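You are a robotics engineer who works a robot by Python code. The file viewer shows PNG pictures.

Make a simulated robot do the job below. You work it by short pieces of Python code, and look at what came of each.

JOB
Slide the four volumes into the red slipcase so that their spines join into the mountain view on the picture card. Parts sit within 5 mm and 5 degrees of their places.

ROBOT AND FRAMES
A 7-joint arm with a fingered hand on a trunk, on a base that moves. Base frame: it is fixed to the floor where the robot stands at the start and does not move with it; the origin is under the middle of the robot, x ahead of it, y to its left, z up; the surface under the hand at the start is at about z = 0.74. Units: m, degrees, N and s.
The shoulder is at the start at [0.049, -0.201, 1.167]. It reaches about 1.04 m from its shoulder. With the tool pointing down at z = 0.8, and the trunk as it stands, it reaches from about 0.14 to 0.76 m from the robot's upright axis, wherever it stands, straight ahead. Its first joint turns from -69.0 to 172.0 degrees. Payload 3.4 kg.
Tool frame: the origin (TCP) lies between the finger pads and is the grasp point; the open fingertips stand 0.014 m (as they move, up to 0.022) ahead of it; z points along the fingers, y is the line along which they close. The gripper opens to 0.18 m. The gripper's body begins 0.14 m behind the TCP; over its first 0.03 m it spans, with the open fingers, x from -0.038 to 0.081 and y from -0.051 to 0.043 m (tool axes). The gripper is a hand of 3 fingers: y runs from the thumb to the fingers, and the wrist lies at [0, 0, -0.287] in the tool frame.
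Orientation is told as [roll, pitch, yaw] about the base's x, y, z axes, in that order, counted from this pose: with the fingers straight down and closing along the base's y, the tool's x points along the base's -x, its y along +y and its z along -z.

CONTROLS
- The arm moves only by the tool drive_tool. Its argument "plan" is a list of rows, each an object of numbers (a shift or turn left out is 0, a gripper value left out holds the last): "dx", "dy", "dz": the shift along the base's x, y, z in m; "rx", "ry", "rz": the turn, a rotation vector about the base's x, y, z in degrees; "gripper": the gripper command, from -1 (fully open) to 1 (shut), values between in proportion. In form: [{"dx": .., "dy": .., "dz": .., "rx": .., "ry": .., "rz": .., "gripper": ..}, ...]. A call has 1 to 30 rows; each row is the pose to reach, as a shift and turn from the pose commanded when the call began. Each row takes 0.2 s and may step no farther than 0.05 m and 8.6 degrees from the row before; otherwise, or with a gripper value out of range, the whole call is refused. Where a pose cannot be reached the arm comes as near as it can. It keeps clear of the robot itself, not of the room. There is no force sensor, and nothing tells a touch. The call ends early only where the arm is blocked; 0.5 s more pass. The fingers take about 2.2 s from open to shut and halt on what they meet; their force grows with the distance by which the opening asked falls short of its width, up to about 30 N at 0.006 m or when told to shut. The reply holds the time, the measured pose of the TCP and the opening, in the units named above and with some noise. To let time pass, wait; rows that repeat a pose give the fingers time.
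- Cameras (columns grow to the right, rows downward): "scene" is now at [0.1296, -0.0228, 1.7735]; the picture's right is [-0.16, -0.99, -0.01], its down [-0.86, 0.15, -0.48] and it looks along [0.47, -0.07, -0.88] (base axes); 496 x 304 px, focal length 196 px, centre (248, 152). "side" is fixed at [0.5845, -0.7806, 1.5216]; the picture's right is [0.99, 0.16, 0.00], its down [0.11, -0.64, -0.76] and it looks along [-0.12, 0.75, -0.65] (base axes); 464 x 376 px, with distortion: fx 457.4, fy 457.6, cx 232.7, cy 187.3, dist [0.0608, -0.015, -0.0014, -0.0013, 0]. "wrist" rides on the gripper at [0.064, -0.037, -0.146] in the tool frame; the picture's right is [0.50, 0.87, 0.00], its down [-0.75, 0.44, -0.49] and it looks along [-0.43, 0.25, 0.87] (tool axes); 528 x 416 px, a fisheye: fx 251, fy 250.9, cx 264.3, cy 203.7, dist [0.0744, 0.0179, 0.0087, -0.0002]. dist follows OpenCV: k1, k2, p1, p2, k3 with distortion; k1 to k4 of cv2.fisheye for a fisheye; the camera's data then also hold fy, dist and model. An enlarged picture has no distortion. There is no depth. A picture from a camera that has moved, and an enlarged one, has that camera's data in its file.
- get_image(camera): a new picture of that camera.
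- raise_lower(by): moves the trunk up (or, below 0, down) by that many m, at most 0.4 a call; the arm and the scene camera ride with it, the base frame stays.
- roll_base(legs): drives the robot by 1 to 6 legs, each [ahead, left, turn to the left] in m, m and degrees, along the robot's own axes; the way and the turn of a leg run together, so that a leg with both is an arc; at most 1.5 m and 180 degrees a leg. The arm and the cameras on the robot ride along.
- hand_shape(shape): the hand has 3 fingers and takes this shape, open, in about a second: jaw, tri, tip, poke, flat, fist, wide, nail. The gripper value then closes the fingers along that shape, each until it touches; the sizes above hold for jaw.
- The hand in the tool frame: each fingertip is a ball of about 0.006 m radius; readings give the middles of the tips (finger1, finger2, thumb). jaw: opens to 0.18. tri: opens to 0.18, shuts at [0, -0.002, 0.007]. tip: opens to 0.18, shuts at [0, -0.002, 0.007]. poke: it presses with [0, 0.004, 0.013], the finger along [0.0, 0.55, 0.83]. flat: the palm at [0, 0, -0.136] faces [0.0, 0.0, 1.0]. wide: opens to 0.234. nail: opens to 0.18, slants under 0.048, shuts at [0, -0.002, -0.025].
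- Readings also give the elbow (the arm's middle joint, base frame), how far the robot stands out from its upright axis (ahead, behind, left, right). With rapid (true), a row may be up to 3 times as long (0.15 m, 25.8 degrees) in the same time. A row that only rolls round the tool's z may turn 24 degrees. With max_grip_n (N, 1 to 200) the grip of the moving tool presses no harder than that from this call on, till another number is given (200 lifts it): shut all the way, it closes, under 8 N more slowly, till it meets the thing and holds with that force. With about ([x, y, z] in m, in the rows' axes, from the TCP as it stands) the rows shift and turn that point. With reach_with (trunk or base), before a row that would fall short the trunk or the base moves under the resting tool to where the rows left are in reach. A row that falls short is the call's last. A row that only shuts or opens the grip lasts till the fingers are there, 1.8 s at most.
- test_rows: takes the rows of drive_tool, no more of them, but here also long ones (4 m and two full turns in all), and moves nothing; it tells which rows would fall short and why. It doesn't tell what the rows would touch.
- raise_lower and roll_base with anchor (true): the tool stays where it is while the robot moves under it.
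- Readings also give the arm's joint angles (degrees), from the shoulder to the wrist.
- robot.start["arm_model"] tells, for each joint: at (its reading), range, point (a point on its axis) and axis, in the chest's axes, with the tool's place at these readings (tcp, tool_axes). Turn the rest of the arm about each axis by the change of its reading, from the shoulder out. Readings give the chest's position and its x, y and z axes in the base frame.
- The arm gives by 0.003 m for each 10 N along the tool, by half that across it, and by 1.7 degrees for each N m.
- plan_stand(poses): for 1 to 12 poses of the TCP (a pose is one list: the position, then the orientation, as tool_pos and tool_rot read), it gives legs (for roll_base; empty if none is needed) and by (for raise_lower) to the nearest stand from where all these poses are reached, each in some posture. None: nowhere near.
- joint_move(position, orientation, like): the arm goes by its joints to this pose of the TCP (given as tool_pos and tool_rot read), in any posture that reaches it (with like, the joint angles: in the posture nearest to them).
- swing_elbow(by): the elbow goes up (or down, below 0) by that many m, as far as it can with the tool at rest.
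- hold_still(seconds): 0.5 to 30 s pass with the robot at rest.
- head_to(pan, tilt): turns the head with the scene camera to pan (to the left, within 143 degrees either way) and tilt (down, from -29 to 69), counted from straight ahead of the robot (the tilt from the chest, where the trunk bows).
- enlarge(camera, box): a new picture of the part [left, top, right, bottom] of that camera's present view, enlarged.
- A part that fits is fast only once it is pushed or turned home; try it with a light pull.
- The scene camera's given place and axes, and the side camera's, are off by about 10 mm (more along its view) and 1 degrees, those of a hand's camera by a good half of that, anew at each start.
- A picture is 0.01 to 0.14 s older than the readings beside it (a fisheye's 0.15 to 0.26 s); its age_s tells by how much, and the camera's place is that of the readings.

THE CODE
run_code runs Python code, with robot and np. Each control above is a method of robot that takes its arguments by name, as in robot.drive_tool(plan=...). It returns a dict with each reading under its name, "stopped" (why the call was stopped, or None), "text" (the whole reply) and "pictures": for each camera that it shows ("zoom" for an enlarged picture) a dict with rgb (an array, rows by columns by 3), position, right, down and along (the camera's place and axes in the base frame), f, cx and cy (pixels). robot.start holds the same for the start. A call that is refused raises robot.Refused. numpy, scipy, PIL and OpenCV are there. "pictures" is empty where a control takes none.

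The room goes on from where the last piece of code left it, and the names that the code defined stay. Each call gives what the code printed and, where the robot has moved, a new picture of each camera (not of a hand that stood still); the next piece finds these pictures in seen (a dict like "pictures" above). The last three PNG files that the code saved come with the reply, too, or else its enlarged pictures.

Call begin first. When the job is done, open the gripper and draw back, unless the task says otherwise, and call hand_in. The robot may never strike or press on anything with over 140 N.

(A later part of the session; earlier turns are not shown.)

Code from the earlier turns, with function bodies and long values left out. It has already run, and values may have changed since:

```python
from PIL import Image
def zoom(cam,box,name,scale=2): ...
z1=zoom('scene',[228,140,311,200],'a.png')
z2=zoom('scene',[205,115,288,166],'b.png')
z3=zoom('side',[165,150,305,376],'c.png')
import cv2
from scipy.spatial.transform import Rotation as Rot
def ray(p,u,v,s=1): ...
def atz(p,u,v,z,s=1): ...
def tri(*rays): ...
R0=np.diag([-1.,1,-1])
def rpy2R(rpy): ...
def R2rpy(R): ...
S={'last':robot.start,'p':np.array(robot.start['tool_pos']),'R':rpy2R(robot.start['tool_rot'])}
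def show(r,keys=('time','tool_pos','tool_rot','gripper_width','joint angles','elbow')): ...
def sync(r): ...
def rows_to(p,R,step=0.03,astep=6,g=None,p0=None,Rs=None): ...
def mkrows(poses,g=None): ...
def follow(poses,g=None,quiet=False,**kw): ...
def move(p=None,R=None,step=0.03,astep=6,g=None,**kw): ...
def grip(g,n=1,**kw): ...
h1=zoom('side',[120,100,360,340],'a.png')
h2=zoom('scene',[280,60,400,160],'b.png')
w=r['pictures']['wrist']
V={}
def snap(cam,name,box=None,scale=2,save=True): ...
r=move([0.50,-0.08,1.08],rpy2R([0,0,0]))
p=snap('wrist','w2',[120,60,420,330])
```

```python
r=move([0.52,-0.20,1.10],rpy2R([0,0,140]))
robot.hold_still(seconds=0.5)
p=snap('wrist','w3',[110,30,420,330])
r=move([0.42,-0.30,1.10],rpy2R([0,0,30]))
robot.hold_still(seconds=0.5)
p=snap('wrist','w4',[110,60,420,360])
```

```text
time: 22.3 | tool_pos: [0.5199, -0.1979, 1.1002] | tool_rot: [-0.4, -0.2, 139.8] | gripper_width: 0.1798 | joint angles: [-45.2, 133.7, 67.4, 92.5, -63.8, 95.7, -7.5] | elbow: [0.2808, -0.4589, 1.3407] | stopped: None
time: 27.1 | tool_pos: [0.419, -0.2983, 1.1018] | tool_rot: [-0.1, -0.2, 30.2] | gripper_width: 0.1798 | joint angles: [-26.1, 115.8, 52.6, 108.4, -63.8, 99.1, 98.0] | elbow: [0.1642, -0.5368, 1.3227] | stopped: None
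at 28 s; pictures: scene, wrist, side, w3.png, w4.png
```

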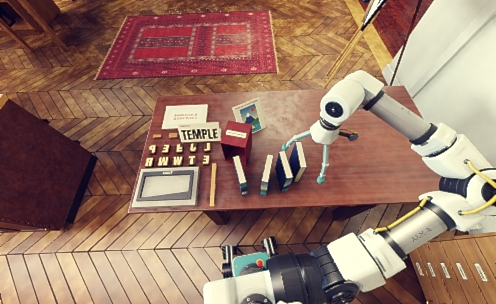

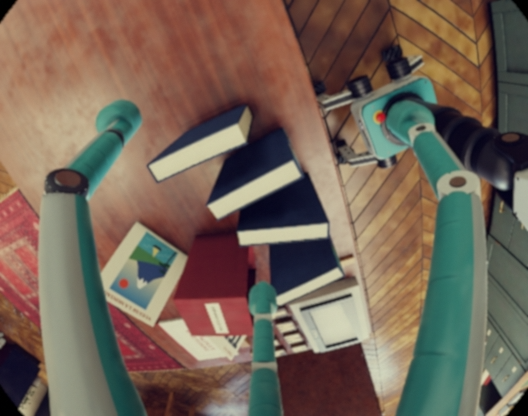

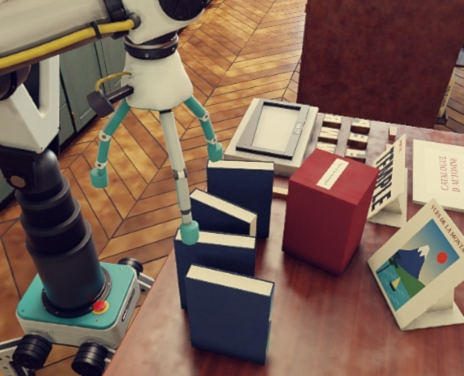

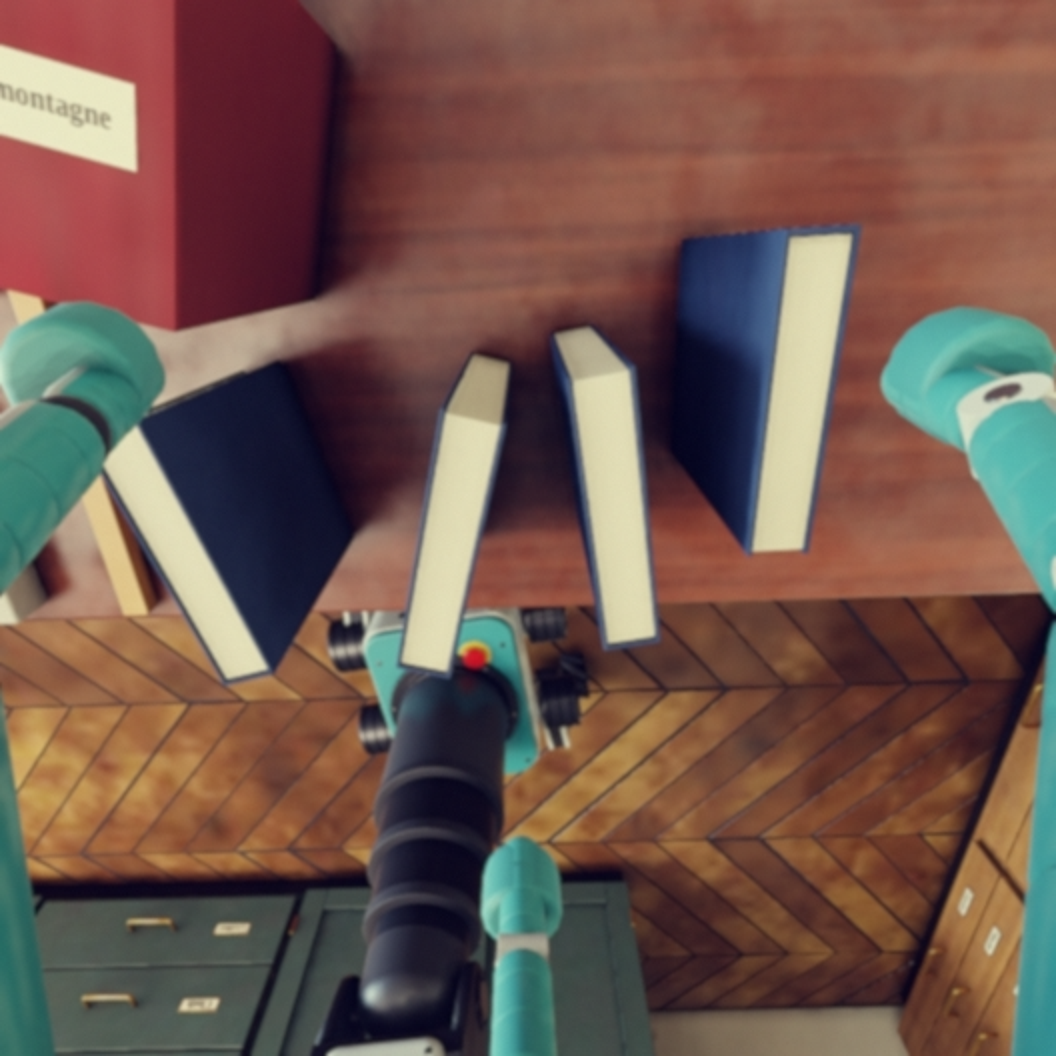

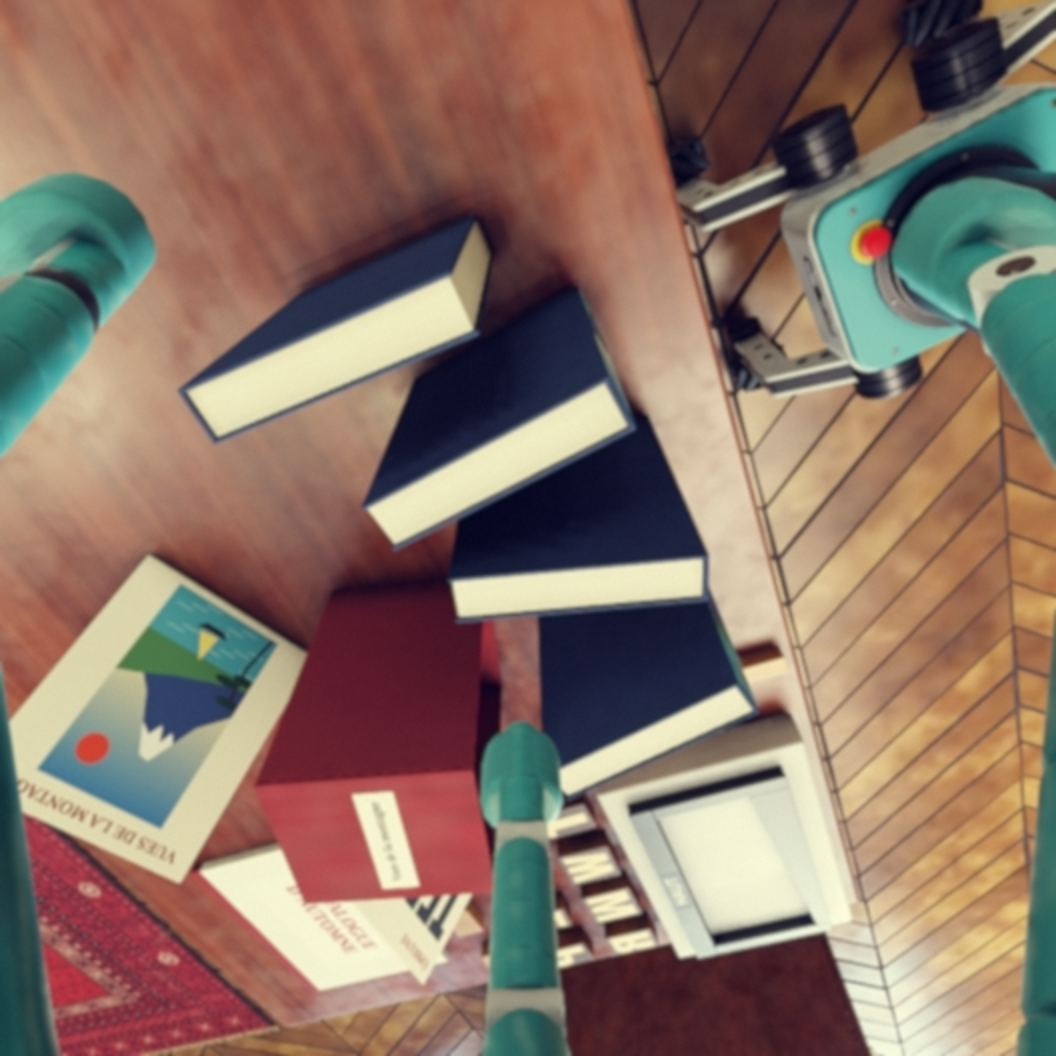

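```python
from scipy.optimize import least_squares
OBS={
'w1':{'D':{'flt':(297,65),'nlt':(747,131),'nrt':(775,22)},
 'C':{'frt':(440,291),'flt':(444,373),'nrt':(844,289),'nlt':(828,373),'frb':(463,237),'nrb':(697,236)},
 'B':{'flt':(456,518),'nrt':(789,579),'nlt':(753,628),'frt':(485,453)},
 'A':{'frt':(428,765),'flt':(434,807),'nrt':(712,744),'nlt':(710,787),'frb':(451,566)},
 'S':{'frt':(34,620),'nrt':(349,720),'nlt':(274,891),'frb':(207,448),'nrb':(400,520)}},
'w2':{'B':{'frt':(202,277),'flt':(259,340),'nlt':(557,83)},
 'A':{'nrt':(704,218),'nlt':(771,254),'frt':(534,537),'flt':(593,560),'nrb':(618,197)},
 'C':{'flt':(105,268)},
 'S':{'nrt':(428,566),'frt':(203,714),'flt':(378,855),'nlt':(584,739),'nrb':(451,420),'frb':(305,527)}},
'w3':{'D':{'flt':(788,229),'frt':(860,225),'nlt':(748,554),'nrt':(808,553),'flb':(682,240),'nlb':(672,452)},
 'C':{'flt':(570,379),'frt':(635,367),'nlt':(604,650),'nrt':(660,642),'flb':(552,333),'frb':(593,324)},
 'B':{'flt':(441,410),'frt':(506,424),'nlt':(399,665),'nrt':(451,677),'flb':(472,352),'frb':(512,360)},
 'A':{'nlt':(226,684),'nrt':(274,673),'nrb':(354,531),'frb':(280,362)},
 'S':{'nrt':(175,331),'nrb':(314,298),'frb':(335,45)}},
'w4':{'D':{'frt':(180,391),'flt':(216,442),'nlt':(479,333),'nrt':(451,274),'nrb':(474,218)},
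 'C':{'frt':(363,507),'flt':(394,550),'nrt':(608,379),'nlt':(636,427),'nrb':(579,288)},
 'B':{'frt':(448,579),'flt':(457,622),'nrt':(706,555),'nlt':(707,599)},
 'A':{'nrt':(740,684),'nlt':(757,712)},
 'S':{'frt':(257,784),'flt':(303,898),'frb':(333,590)}},
'z1':{'D':{'flt':(758,13),'frt':(819,11),'nlt':(811,278),'nrt':(875,274),'nrb':(790,428),'nlb':(735,431)},
 'C':{'nlt':(669,391),'nrt':(736,381),'flt':(592,119),'frt':(651,108),'nrb':(671,524),'nlb':(617,531)},
 'B':{'nlt':(415,420),'nrt':(483,430),'flt':(475,144),'frt':(535,155),'nlb':(402,553),'nrb':(458,565)},
 'A':{'nlt':(195,445),'nrt':(260,429),'flt':(123,171),'frt':(184,156),'nlb':(220,575),'nrb':(274,560)},
 'S':{'nrt':(247,78),'nrb':(263,261),'nlb':(48,215)}},
'z2':{'S':{'nrt':(479,389),'frt':(560,114),'frb':(563,368),'nlt':(179,328),'flt':(276,63),'nlb':(245,552)}},
'z3':{'D':{'flt':(599,446),'frt':(585,492),'nlt':(315,384),'nrt':(296,428),'nrb':(316,659),'frb':(565,722)},
 'C':{'nlt':(270,264),'nrt':(257,303),'flt':(536,291),'frt':(532,334),'nrb':(282,535)},
 'B':{'nlt':(331,129),'nrt':(302,156),'flt':(542,215),'frt':(516,248)},
 'A':{'nlt':(372,30),'nrt':(367,58),'flt':(595,39),'frt':(596,68)},
 'S':{'nrt':(647,98),'nrb':(622,339),'frt':(875,186),'frb':(817,427)}},
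}
def corner(dims,c):
    return np.array([(-.5 if c[0]=='n' else .5)*dims[0],(.5 if c[1]=='l' else -.5)*dims[1],(dims[2] if c[2]=='t' else 0)])
def Rz(a): return Rot.from_euler('z',a,degrees=True).as_matrix()
def campose(p,cal,extra=None):
    Rc=np.stack([p['right'],p['down'],p['along']],1).astype(float)
    U,_,Vt=np.linalg.svd(Rc);Rc=U@Vt
    c=np.array(cal,float)+(0 if extra is None else extra)
    return np.array(p['position'])+Rc@c[:3], Rc@Rot.from_rotvec(c[3:],degrees=True).as_matrix()
def projp(p,X,cal=None,extra=None):
    o,Rc=campose(p,CAL[p['cam']] if cal is None else cal,extra)
    Y=(np.atleast_2d(X)-o)@Rc
    if p.get('dist') is not None:
        K=np.array([[p['f'],0,p['cx']],[0,p.get('fy',p['f']),p['cy']],[0,0,1]])
        if 'fish' in str(p.get('model','')):
            uv=cv2.fisheye.projectPoints(Y[None].astype(float),np.zeros(3),np.zeros(3),K,np.array(p['dist'],float))[0][0]
        else: uv=cv2.projectPoints(Y,np.zeros(3),np.zeros(3),K,np.array(p['dist'],float))[0][:,0]
    else:
        uv=Y[:,:2]/Y[:,2:]*p['f']+[p['cx'],p['cy']]
    s=p.get('s',1)
    return (uv+0.5)*s-0.5
names=['A','B','C','D','S'];views=list(OBS)
def unpack(x):
    cal={'wrist':x[0:6],'scene':x[6:12],'side':x[12:18]}
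    zt=x[18];bd=x[19:22];sd=x[22:25]
    po={n:x[25+3*i:28+3*i] for i,n in enumerate(names)}
    ex={v:x[40+6*i:46+6*i] for i,v in enumerate(views)}
    return cal,zt,bd,sd,po,ex
def res(x,verbose=False):
    cal,zt,bd,sd,po,ex=unpack(x);out=[]
    for v in views:
        p=V[v];X=[];U=[];L=[]
        for n,cs in OBS[v].items():
            for c,uv in cs.items():
                X.append(Rz(po[n][2])@corner(sd if n=='S' else bd,c)+[po[n][0],po[n][1],zt]);U.append(uv);L.append(n+c)
        e=projp(p,np.array(X),cal[p['cam']],ex[v])-np.array(U)
        if verbose: print(v,np.sqrt((e**2).mean()).round(2),[(l,ee.round(1)) for l,ee in zip(L,e) if np.abs(ee).max()>2.5])
        out.append(e.ravel()/1.0)
        out.append(ex[v]/([0.0005]*3+[0.1]*3))
    out.append(cal['wrist']/([0.005]*3+[0.6]*3));out.append(cal['scene']/([0.01]*3+[1]*3));out.append(cal['side']/([0.01]*3+[1]*3))
    return np.concatenate(out)
x0=np.r_[np.zeros(18),0.75,.137,.029,.193,.138,.125,.2, .485,-.04,6, .47,-.17,-22, .474,-.255,1, .513,-.338,-6, .67,-.055,-24,np.zeros(6*len(views))]
sol=least_squares(res,x0,x_scale='jac',loss='soft_l1',f_scale=2)
res(sol.x,True)
CAL,ZT,BD,SD,PO,ex=unpack(sol.x)
sd_=np.sqrt(np.diag(np.linalg.inv(sol.jac.T@sol.jac)))
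print(CAL);print(ZT,BD,SD);print(PO);print(sd_[:40])
```

```text
w1 1.33 [('Cnrb', array([ 5. , -0.1]))]
w2 1.28 [('Snlt', array([1. , 3.7]))]
w3 1.26 [('Anrb', array([0.8, 6.1])), ('Afrb', array([-0.2, -3. ]))]
w4 1.36 [('Dnrb', array([ 2.9, -2.4])), ('Anrt', array([-3.4, -0.6])), ('Sflt', array([2.5, 3.9]))]
z1 1.0 [('Cnrb', array([-1.1, -2.8])), ('Bnrt', array([-2.4,  2.6]))]
z2 1.53 [('Sfrt', array([-1.2,  2.7])), ('Sfrb', array([ 0.9, -3.7]))]
z3 1.05 [('Dfrt', array([1.5, 2.7])), ('Dnrb', array([ 2.7, -0.4])), ('Cfrt', array([-3.5, -0.3]))]
{'wrist': array([-0.0019,  0.003 , -0.0012,  0.5374,  0.7165, -0.043 ]), 'scene': array([ 0.0029,  0.0183,  0.0027,  0.1743, -1.0284,  0.8804]), 'side': array([-0.0034, -0.0047,  0.0072,  0.1923,  0.6849,  0.3361])}
0.7442278563278728 [0.1389 0.0286 0.1991] [0.138  0.1264 0.2072]
{'A': array([ 0.4833, -0.0221,  5.3538]), 'B': array([  0.4659,  -0.1504, -23.0541]), 'C': array([ 0.4688, -0.236 ,  0.1261]), 'D': array([ 0.5081, -0.32  , -6.9179]), 'S': array([  0.6748,  -0.0354, -23.7474])}
[0.0007 0.0022 0.0037 0.0688 0.128  0.2004 0.002  0.0026 0.0044 0.1081 0.1424 0.2133 0.0027 0.0037 0.0037 0.1385 0.2104 0.1835 0.005  0.0006 0.0002
 0.001  0.0006 0.0006 0.001  0.0007 0.0008 0.2451 0.0005 0.0005 0.2391 0.0005 0.0005 0.2371 0.0007 0.0007 0.234  0.001  0.001  0.2402]
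at 28 s; pictures: none, as the robot has not moved
```

```python
def cray(p,u,v):
    q=dict(p);o,Rc=campose(p,CAL[p['cam']]);q['position']=o;q['right'],q['down'],q['along']=Rc.T
    return ray(q,u,v,p.get('s',1))
def catz(p,u,v,z):
    o,d=cray(p,u,v);return o+d*(z-o[2])/d[2]
print('cabinet',catz(V['w3'],300,888,0),catz(V['w3'],625,880,0),'right cab',catz(V['w3'],950,900,0),catz(V['w3'],1030,700,0))
print('table edge',catz(V['w3'],100,617,ZT),catz(V['w3'],1000,597,ZT))
def uvec(a): return np.array([np.cos(np.radians(a)),np.sin(np.radians(a)),0])
def vvec(a): return uvec(a+90)
a=PO['D'][2]
pD=np.array([PO['D'][0],PO['D'][1],0])+0.0068*vvec(a)
r=grip(0.0)
r=move(pD+[0,0,1.05],rpy2R([0,0,a]))
r=move(pD+[0,0,0.965],rpy2R([0,0,a]),step=0.02)
p=snap('side','a',[150,180,330,340])
p=snap('wrist','b')
```

```text
cabinet [-0.7883  0.644   0.    ] [-0.9122 -0.2243  0.    ] right cab [-1.1492 -1.0967  0.    ] [-0.4855 -1.1904  0.    ]
table edge [0.3831 0.1922 0.7442] [ 0.2691 -0.5622  0.7442]
grip 0.0893 [[0.0434, 0.0263, 0.0072], [-0.0442, 0.0259, 0.007], [0.0002, -0.0514, 0.0071]] None
time: 31.5 | tool_pos: [0.5077, -0.3113, 1.0524] | tool_rot: [-0.1, 0.0, -6.9] | gripper_width: 0.0895 | joint angles: [-32.9, 123.6, 45.8, 96.1, -64.6, 89.3, 125.8] | elbow: [0.2113, -0.51, 1.3342] | stopped: None
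time: 33.1 | tool_pos: [0.5082, -0.3121, 0.9666] | tool_rot: [0.1, -0.2, -6.8] | gripper_width: 0.0895 | joint angles: [-40.6, 121.2, 44.4, 100.4, -70.5, 80.7, 128.1] | elbow: [0.2197, -0.5157, 1.3034] | stopped: None
at 33 s; pictures: scene, wrist, side, a.png, b.png
```

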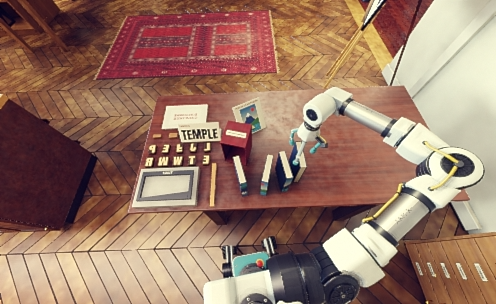

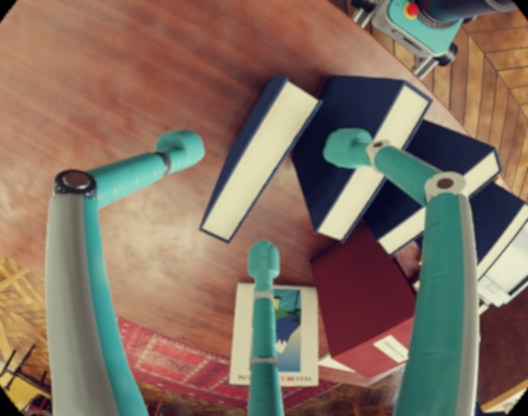

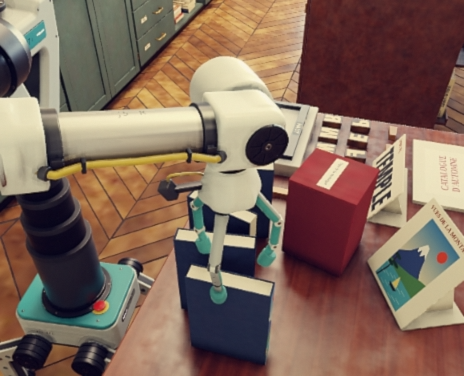

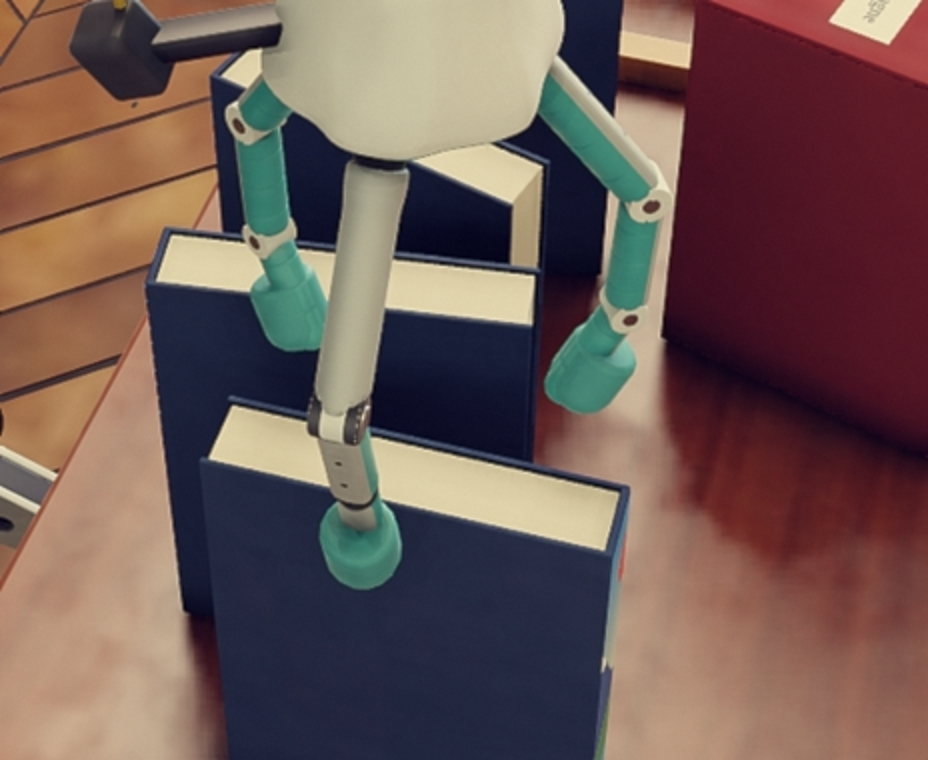

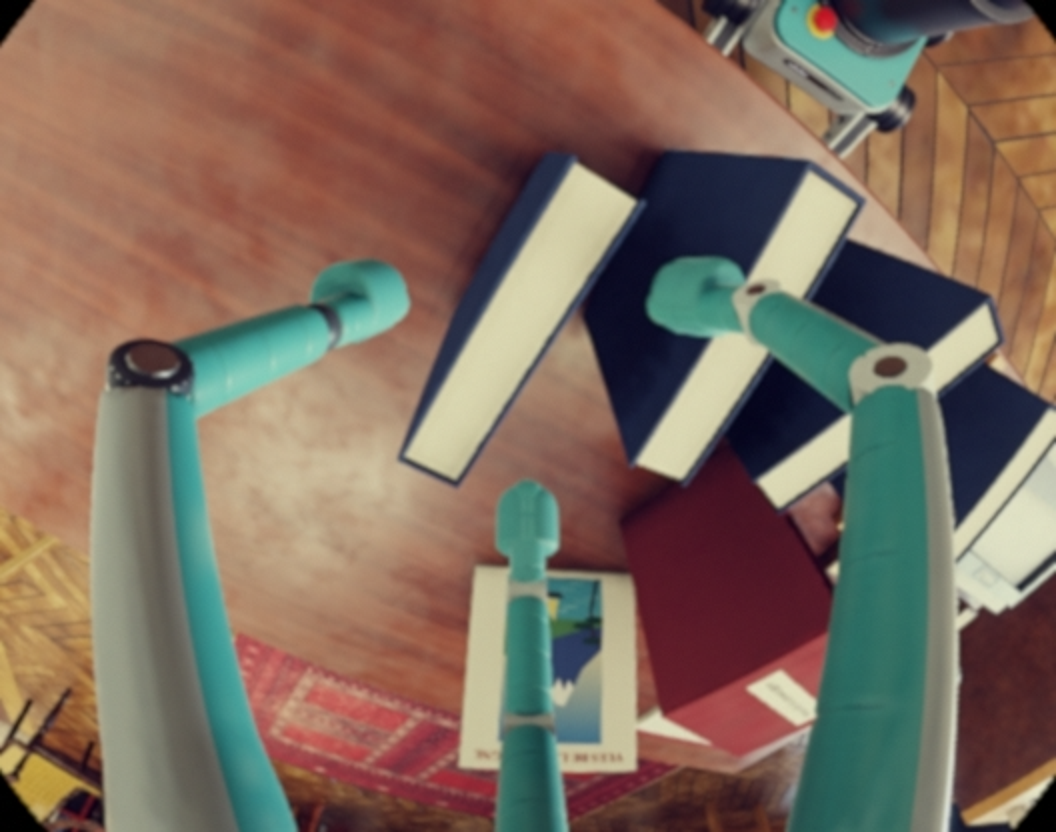

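```python
r=grip(0.15)
r=move(pD+[0,0,0.915],step=0.012)
r=grip(0.4)
p=snap('wrist','a')
r=grip(1,n=2,max_grip_n=30)
show(r)
p=snap('wrist','b')
p=snap('side','c',[150,200,330,376])
```

```text
grip 0.0765 [[0.0383, 0.0218, 0.0069], [-0.0378, 0.0223, 0.0062], [0.0004, -0.0456, 0.0075]] None
time: 35.9 | tool_pos: [0.5086, -0.3119, 0.9181] | tool_rot: [0.1, -0.2, -6.8] | gripper_width: 0.0765 | joint angles: [-44.2, 121.2, 42.4, 101.5, -73.1, 75.3, 128.9] | elbow: [0.2312, -0.5173, 1.285] | stopped: None
grip 0.0557 [[0.0307, 0.0175, 0.0082], [-0.0315, 0.0181, 0.0079], [-0.0002, -0.0342, 0.0087]] None
grip 0.0358 [[0.0164, 0.0107, 0.0075], [-0.0219, 0.0127, 0.0078], [0.0002, -0.0292, 0.0085]] None
time: 38.8 | tool_pos: [0.5085, -0.3118, 0.918] | tool_rot: [0.1, -0.2, -6.8] | gripper_width: 0.0358 | joint angles: [-44.3, 121.2, 42.4, 101.5, -73.0, 75.3, 129.0] | elbow: [0.2312, -0.5173, 1.285] | stopped: None
at 39 s; pictures: scene, wrist, side, a.png, b.png, c.png
```

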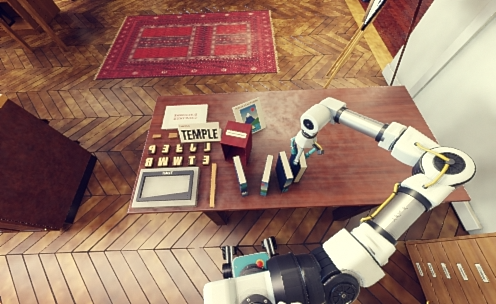

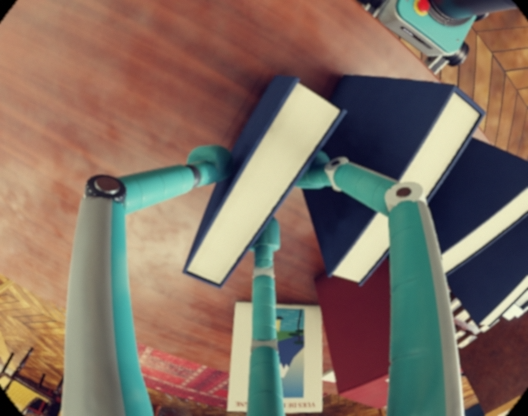

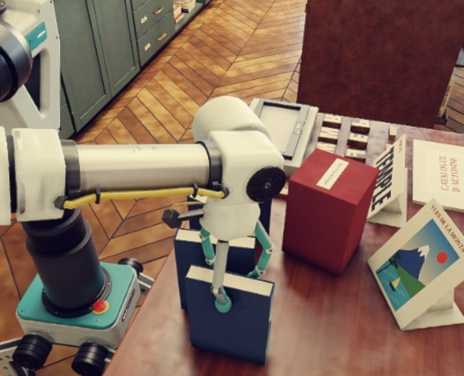

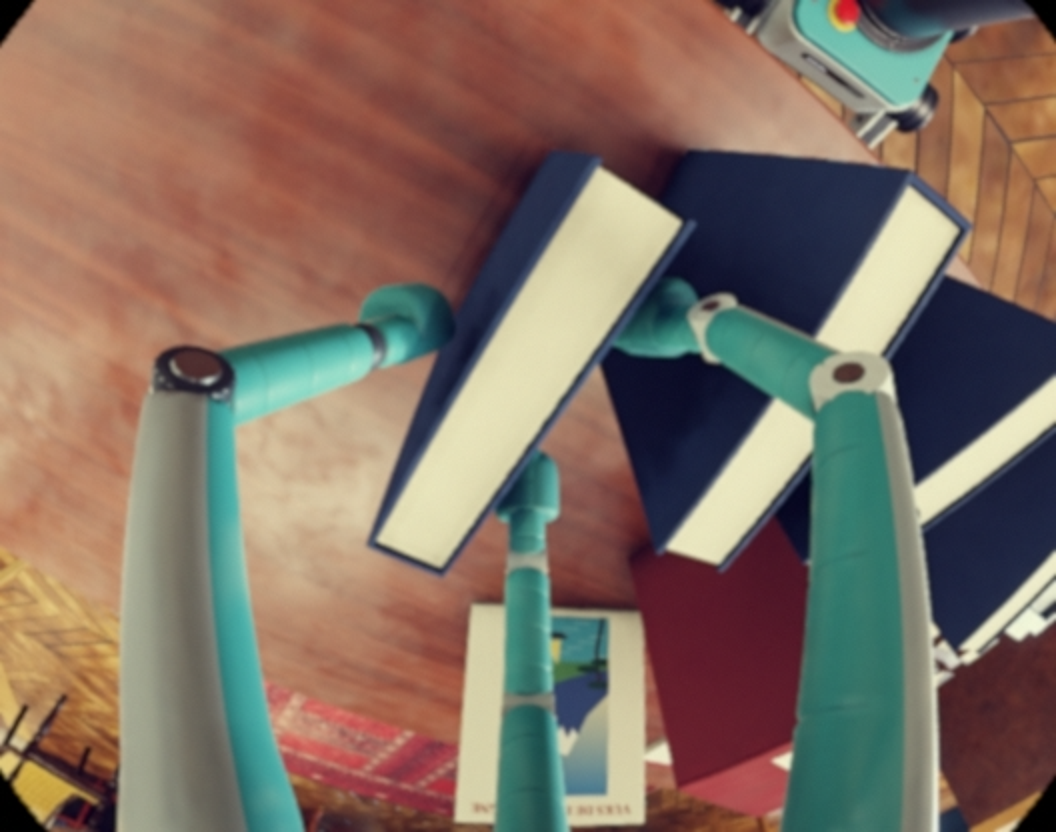

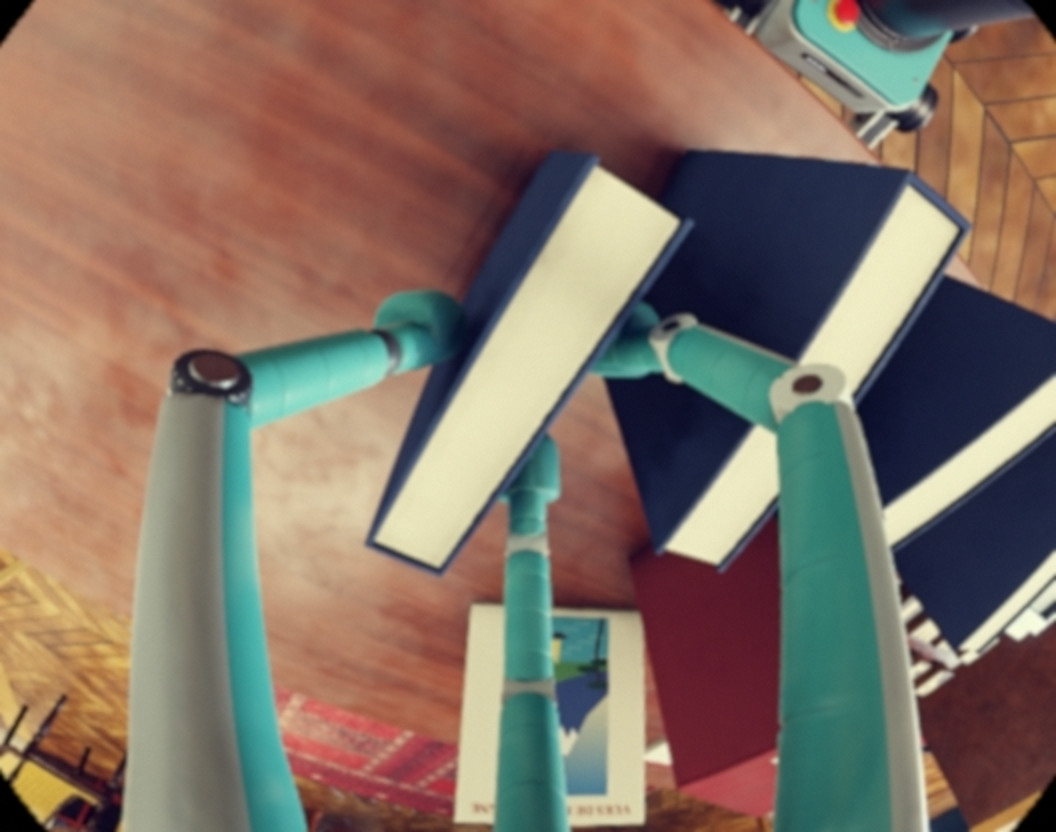

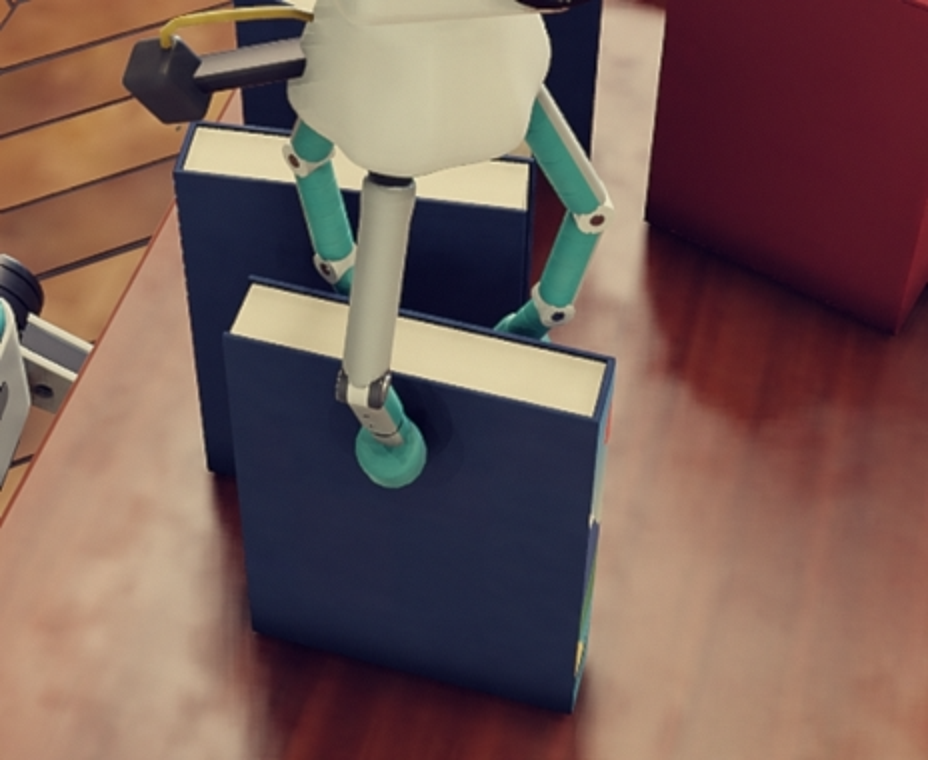

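```python
r=move(S['p']+[0,0,0.03],step=0.008)
print(r['fingertips'])
p=snap('wrist','a')
r=move([0.50,-0.50,0.95],step=0.02)
print(r['fingertips'])
p=snap('wrist','b')
t=robot.test_rows(plan=[dict(rz=60),dict(rz=120),dict(rz=177)]);print(t['text'])
```

```text
time: 40.2 | tool_pos: [0.5098, -0.3121, 0.9455] | tool_rot: [0.2, -0.1, -6.8] | gripper_width: 0.0322 | joint angles: [-41.3, 121.4, 42.7, 101.0, -71.1, 78.1, 128.3] | elbow: [0.2254, -0.5218, 1.2983] | stopped: None
[[-0.0008, 0.008, 0.0046], [-0.008, 0.0082, 0.0029], [-0.0008, -0.0277, 0.0057]]
time: 42.8 | tool_pos: [0.5007, -0.499, 0.9519] | tool_rot: [0.0, 0.0, -6.8] | gripper_width: 0.0332 | joint angles: [-32.8, 106.1, 37.5, 86.8, -77.8, 88.7, 103.5] | elbow: [0.1475, -0.5673, 1.2442] | stopped: None
[[-0.0013, 0.0059, 0.0038], [-0.0088, 0.0055, 0.003], [-0.0005, -0.0304, 0.0056]]
every row is in reach
fingertips at the last pose, as now bent (base frame): [[0.498, -0.504, 0.947], [0.49, -0.502, 0.948], [0.505, -0.469, 0.946]]
at 43 s; pictures: scene, wrist, side, a.png, b.png
```

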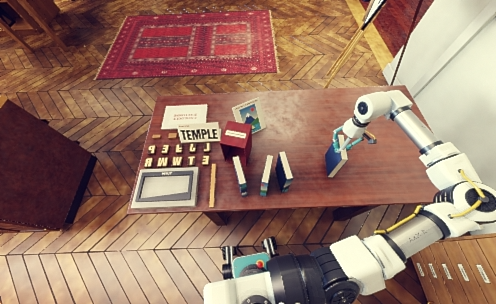

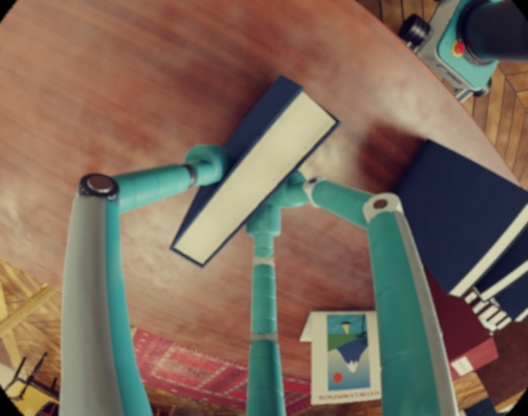

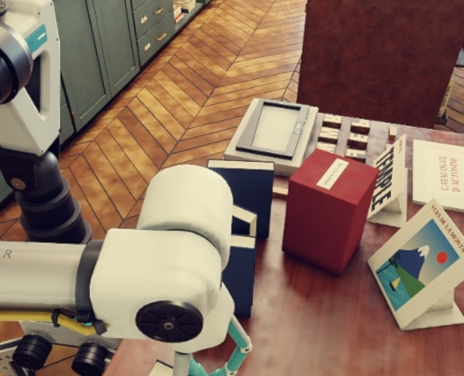

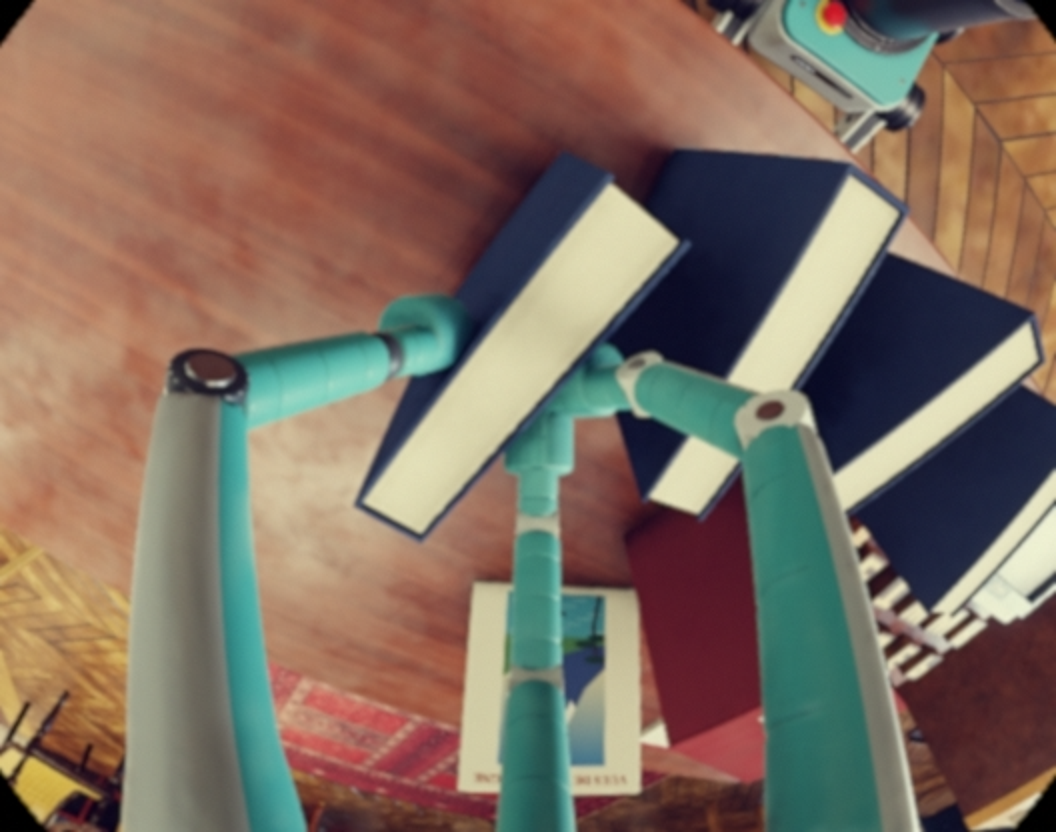

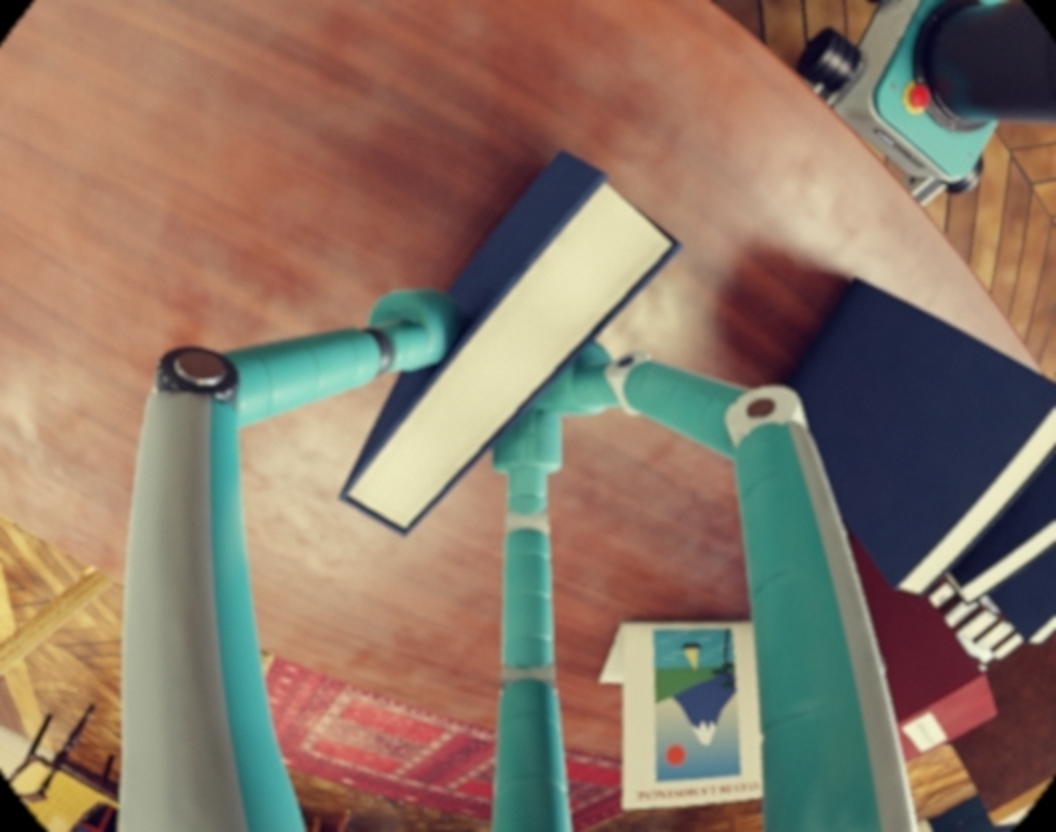

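```python
def fitbox(obs,dims,p0,a0,planar=False,zt=None,verbose=True,R_init=None):
    zt=ZT if zt is None else zt
    Ri=Rz(a0) if R_init is None else R_init
    def pose(x):
        if planar: return np.array([x[0],x[1],zt]),Rz(x[2])
        return x[:3],Rot.from_rotvec(x[3:],degrees=True).as_matrix()@Ri
    def f(x):
        p,R=pose(x);out=[]
        for v,cs in obs.items():
            X=np.array([R@corner(dims,c)+p for c in cs]);out.append((projp(V[v],X)-np.array(list(cs.values()))).ravel())
        return np.concatenate(out)
    x0=np.r_[p0[0],p0[1],a0] if planar else np.r_[p0,0,0,0]
    s=least_squares(f,x0,x_scale='jac',loss='soft_l1',f_scale=2)
    p,R=pose(s.x)
    if verbose: print('pos(bottom centre)',p,'rpy',Rot.from_matrix(R).as_euler('xyz',degrees=True).round(2),'rms',np.sqrt((s.fun**2).mean()).round(2),'max',np.abs(s.fun).max().round(1))
    return p,R
def toolpose(r=None):
    r=S['last'] if r is None else r
    return np.array(r['tool_pos']),rpy2R(r['tool_rot'])
pb,Rb=fitbox({'b':{'nrt':(605,173),'nlt':(682,245),'frt':(339,496),'flt':(405,536),'nrb':(562,150)}},BD,[0.5,-0.5,0.77],-15)
r=move(R=rpy2R([0,0,85]),astep=5)
r=move([0.48,-0.50,0.95],R=rpy2R([0,0,178]),astep=5)
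robot.hold_still(seconds=0.5)
print(r['fingertips'])
p=snap('wrist','a')
p=snap('scene','b',[300,115,390,195])
```

```text
pos(bottom centre) [ 0.4966 -0.5119  0.7649] rpy [ -0.23   1.78 -15.94] rms 0.39 max 0.8
time: 47.1 | tool_pos: [0.5003, -0.4992, 0.9515] | tool_rot: [0.0, 0.0, 84.7] | gripper_width: 0.0325 | joint angles: [-37.6, 104.8, 43.2, 86.7, -79.6, 89.6, 12.1] | elbow: [0.1479, -0.5682, 1.2392] | stopped: None
time: 51.4 | tool_pos: [0.4803, -0.499, 0.9495] | tool_rot: [-0.2, 0.0, 177.8] | gripper_width: 0.0325 | joint angles: [-34.3, 101.5, 42.3, 90.1, -81.5, 91.7, -80.1] | elbow: [0.1282, -0.5731, 1.2265] | stopped: None
[[-0.0004, 0.005, 0.0048], [-0.0093, 0.0048, 0.0043], [-0.0007, -0.0307, 0.0058]]
at 52 s; pictures: scene, wrist, side, a.png, b.png
```

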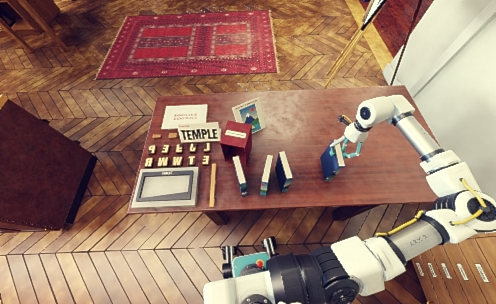

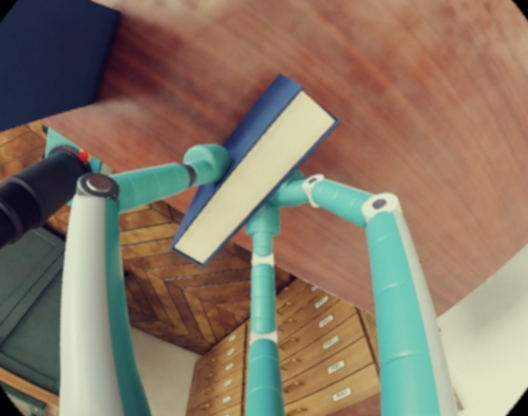

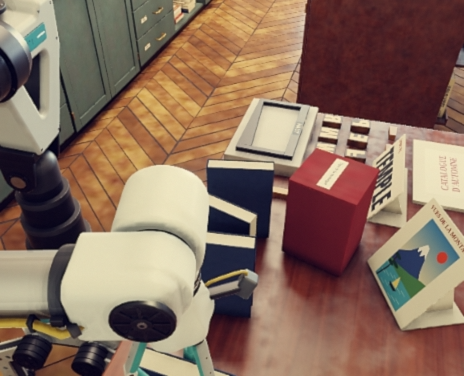

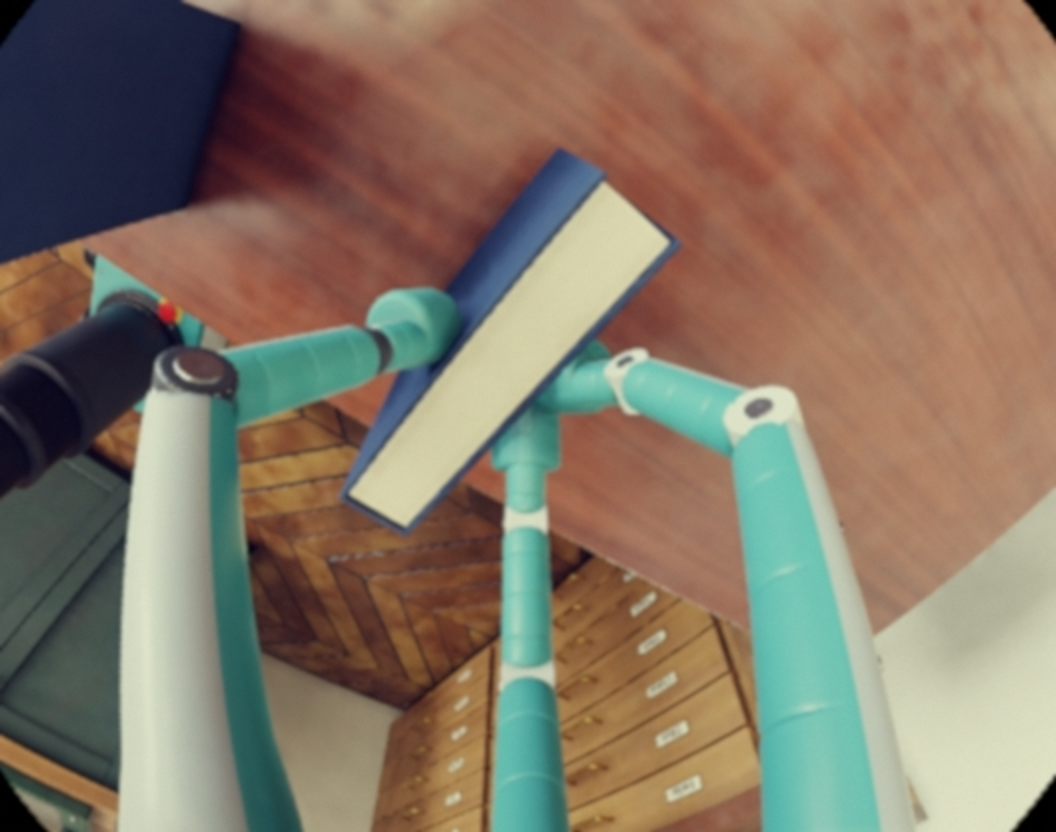

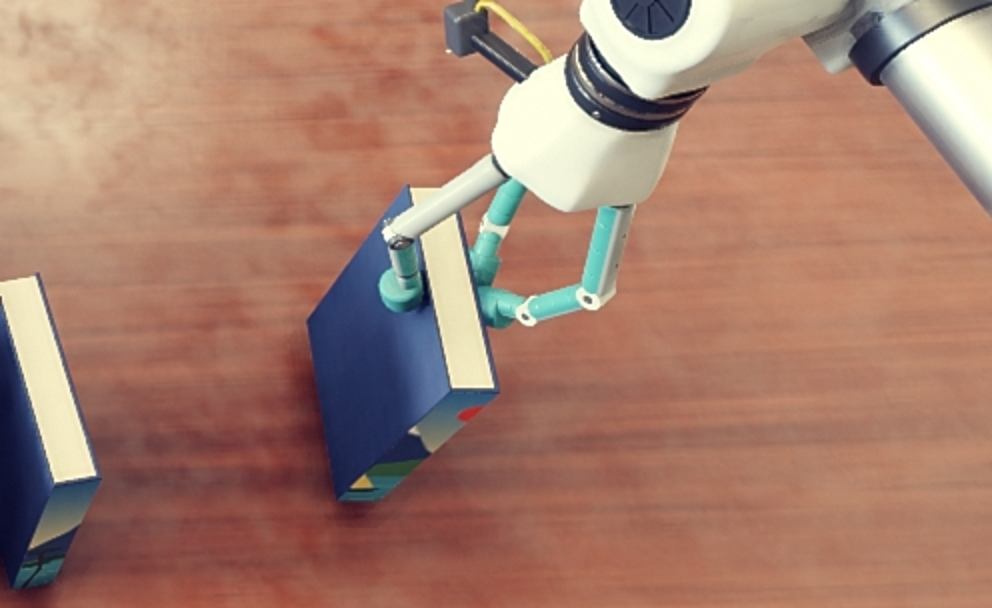

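```python
oa={'flt':(605,173),'frt':(682,245),'nlt':(340,497),'nrt':(405,535),'flb':(561,149)}
ob={'nlt':(449,391),'nrt':(499,391),'flt':(408,184),'nlb':(336,500),'nrb':(379,500),'flb':(307,322)}
pb,Rb=fitbox({'a':oa},BD,[0.48,-0.5,0.77],-10)
pb,Rb=fitbox({'b':ob},BD,[0.48,-0.5,0.77],-10)
pb,Rb=fitbox({'a':oa,'b':ob},BD,[0.48,-0.5,0.77],-10)
```

```text
pos(bottom centre) [ 0.4823 -0.4848  0.7636] rpy [  0.62  -1.78 -11.16] rms 0.13 max 0.3
pos(bottom centre) [ 0.4831 -0.4845  0.7615] rpy [  0.84  -1.93 -10.96] rms 0.64 max 1.2
pos(bottom centre) [ 0.4824 -0.4842  0.7632] rpy [  0.81  -1.8  -11.21] rms 0.74 max 1.6
at 52 s; pictures: none, as the robot has not moved
```

```python
def carry(pb,Rb,pd,Rd,**kw):
    dR=Rd@Rb.T
    return move(np.array(pd)+dR@(S['p']-pb),dR@S['R'],**kw)
pd=np.array([0.482,-0.484,0.75]);Rd=Rz(-11)
r=carry(pb,Rb,pd,Rd,step=0.005,astep=1)
r=move(S['p']+[0,0,-0.007],step=0.002)
robot.hold_still(seconds=0.5)
p=snap('wrist','a')
p=snap('scene','b',[300,115,390,195])
```

```text
time: 52.9 | tool_pos: [0.4869, -0.4965, 0.9381] | tool_rot: [0.3, -1.9, 177.9] | gripper_width: 0.0325 | joint angles: [-37.0, 103.9, 42.4, 88.5, -80.2, 90.9, -80.0] | elbow: [0.1446, -0.5665, 1.2329] | stopped: None
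time: 54.1 | tool_pos: [0.4856, -0.4968, 0.9323] | tool_rot: [0.3, -1.8, 177.9] | gripper_width: 0.0325 | joint angles: [-37.4, 103.6, 42.0, 88.7, -80.4, 90.1, -80.0] | elbow: [0.1414, -0.5686, 1.2267] | stopped: None
at 55 s; pictures: scene, wrist, side, a.png, b.png
```

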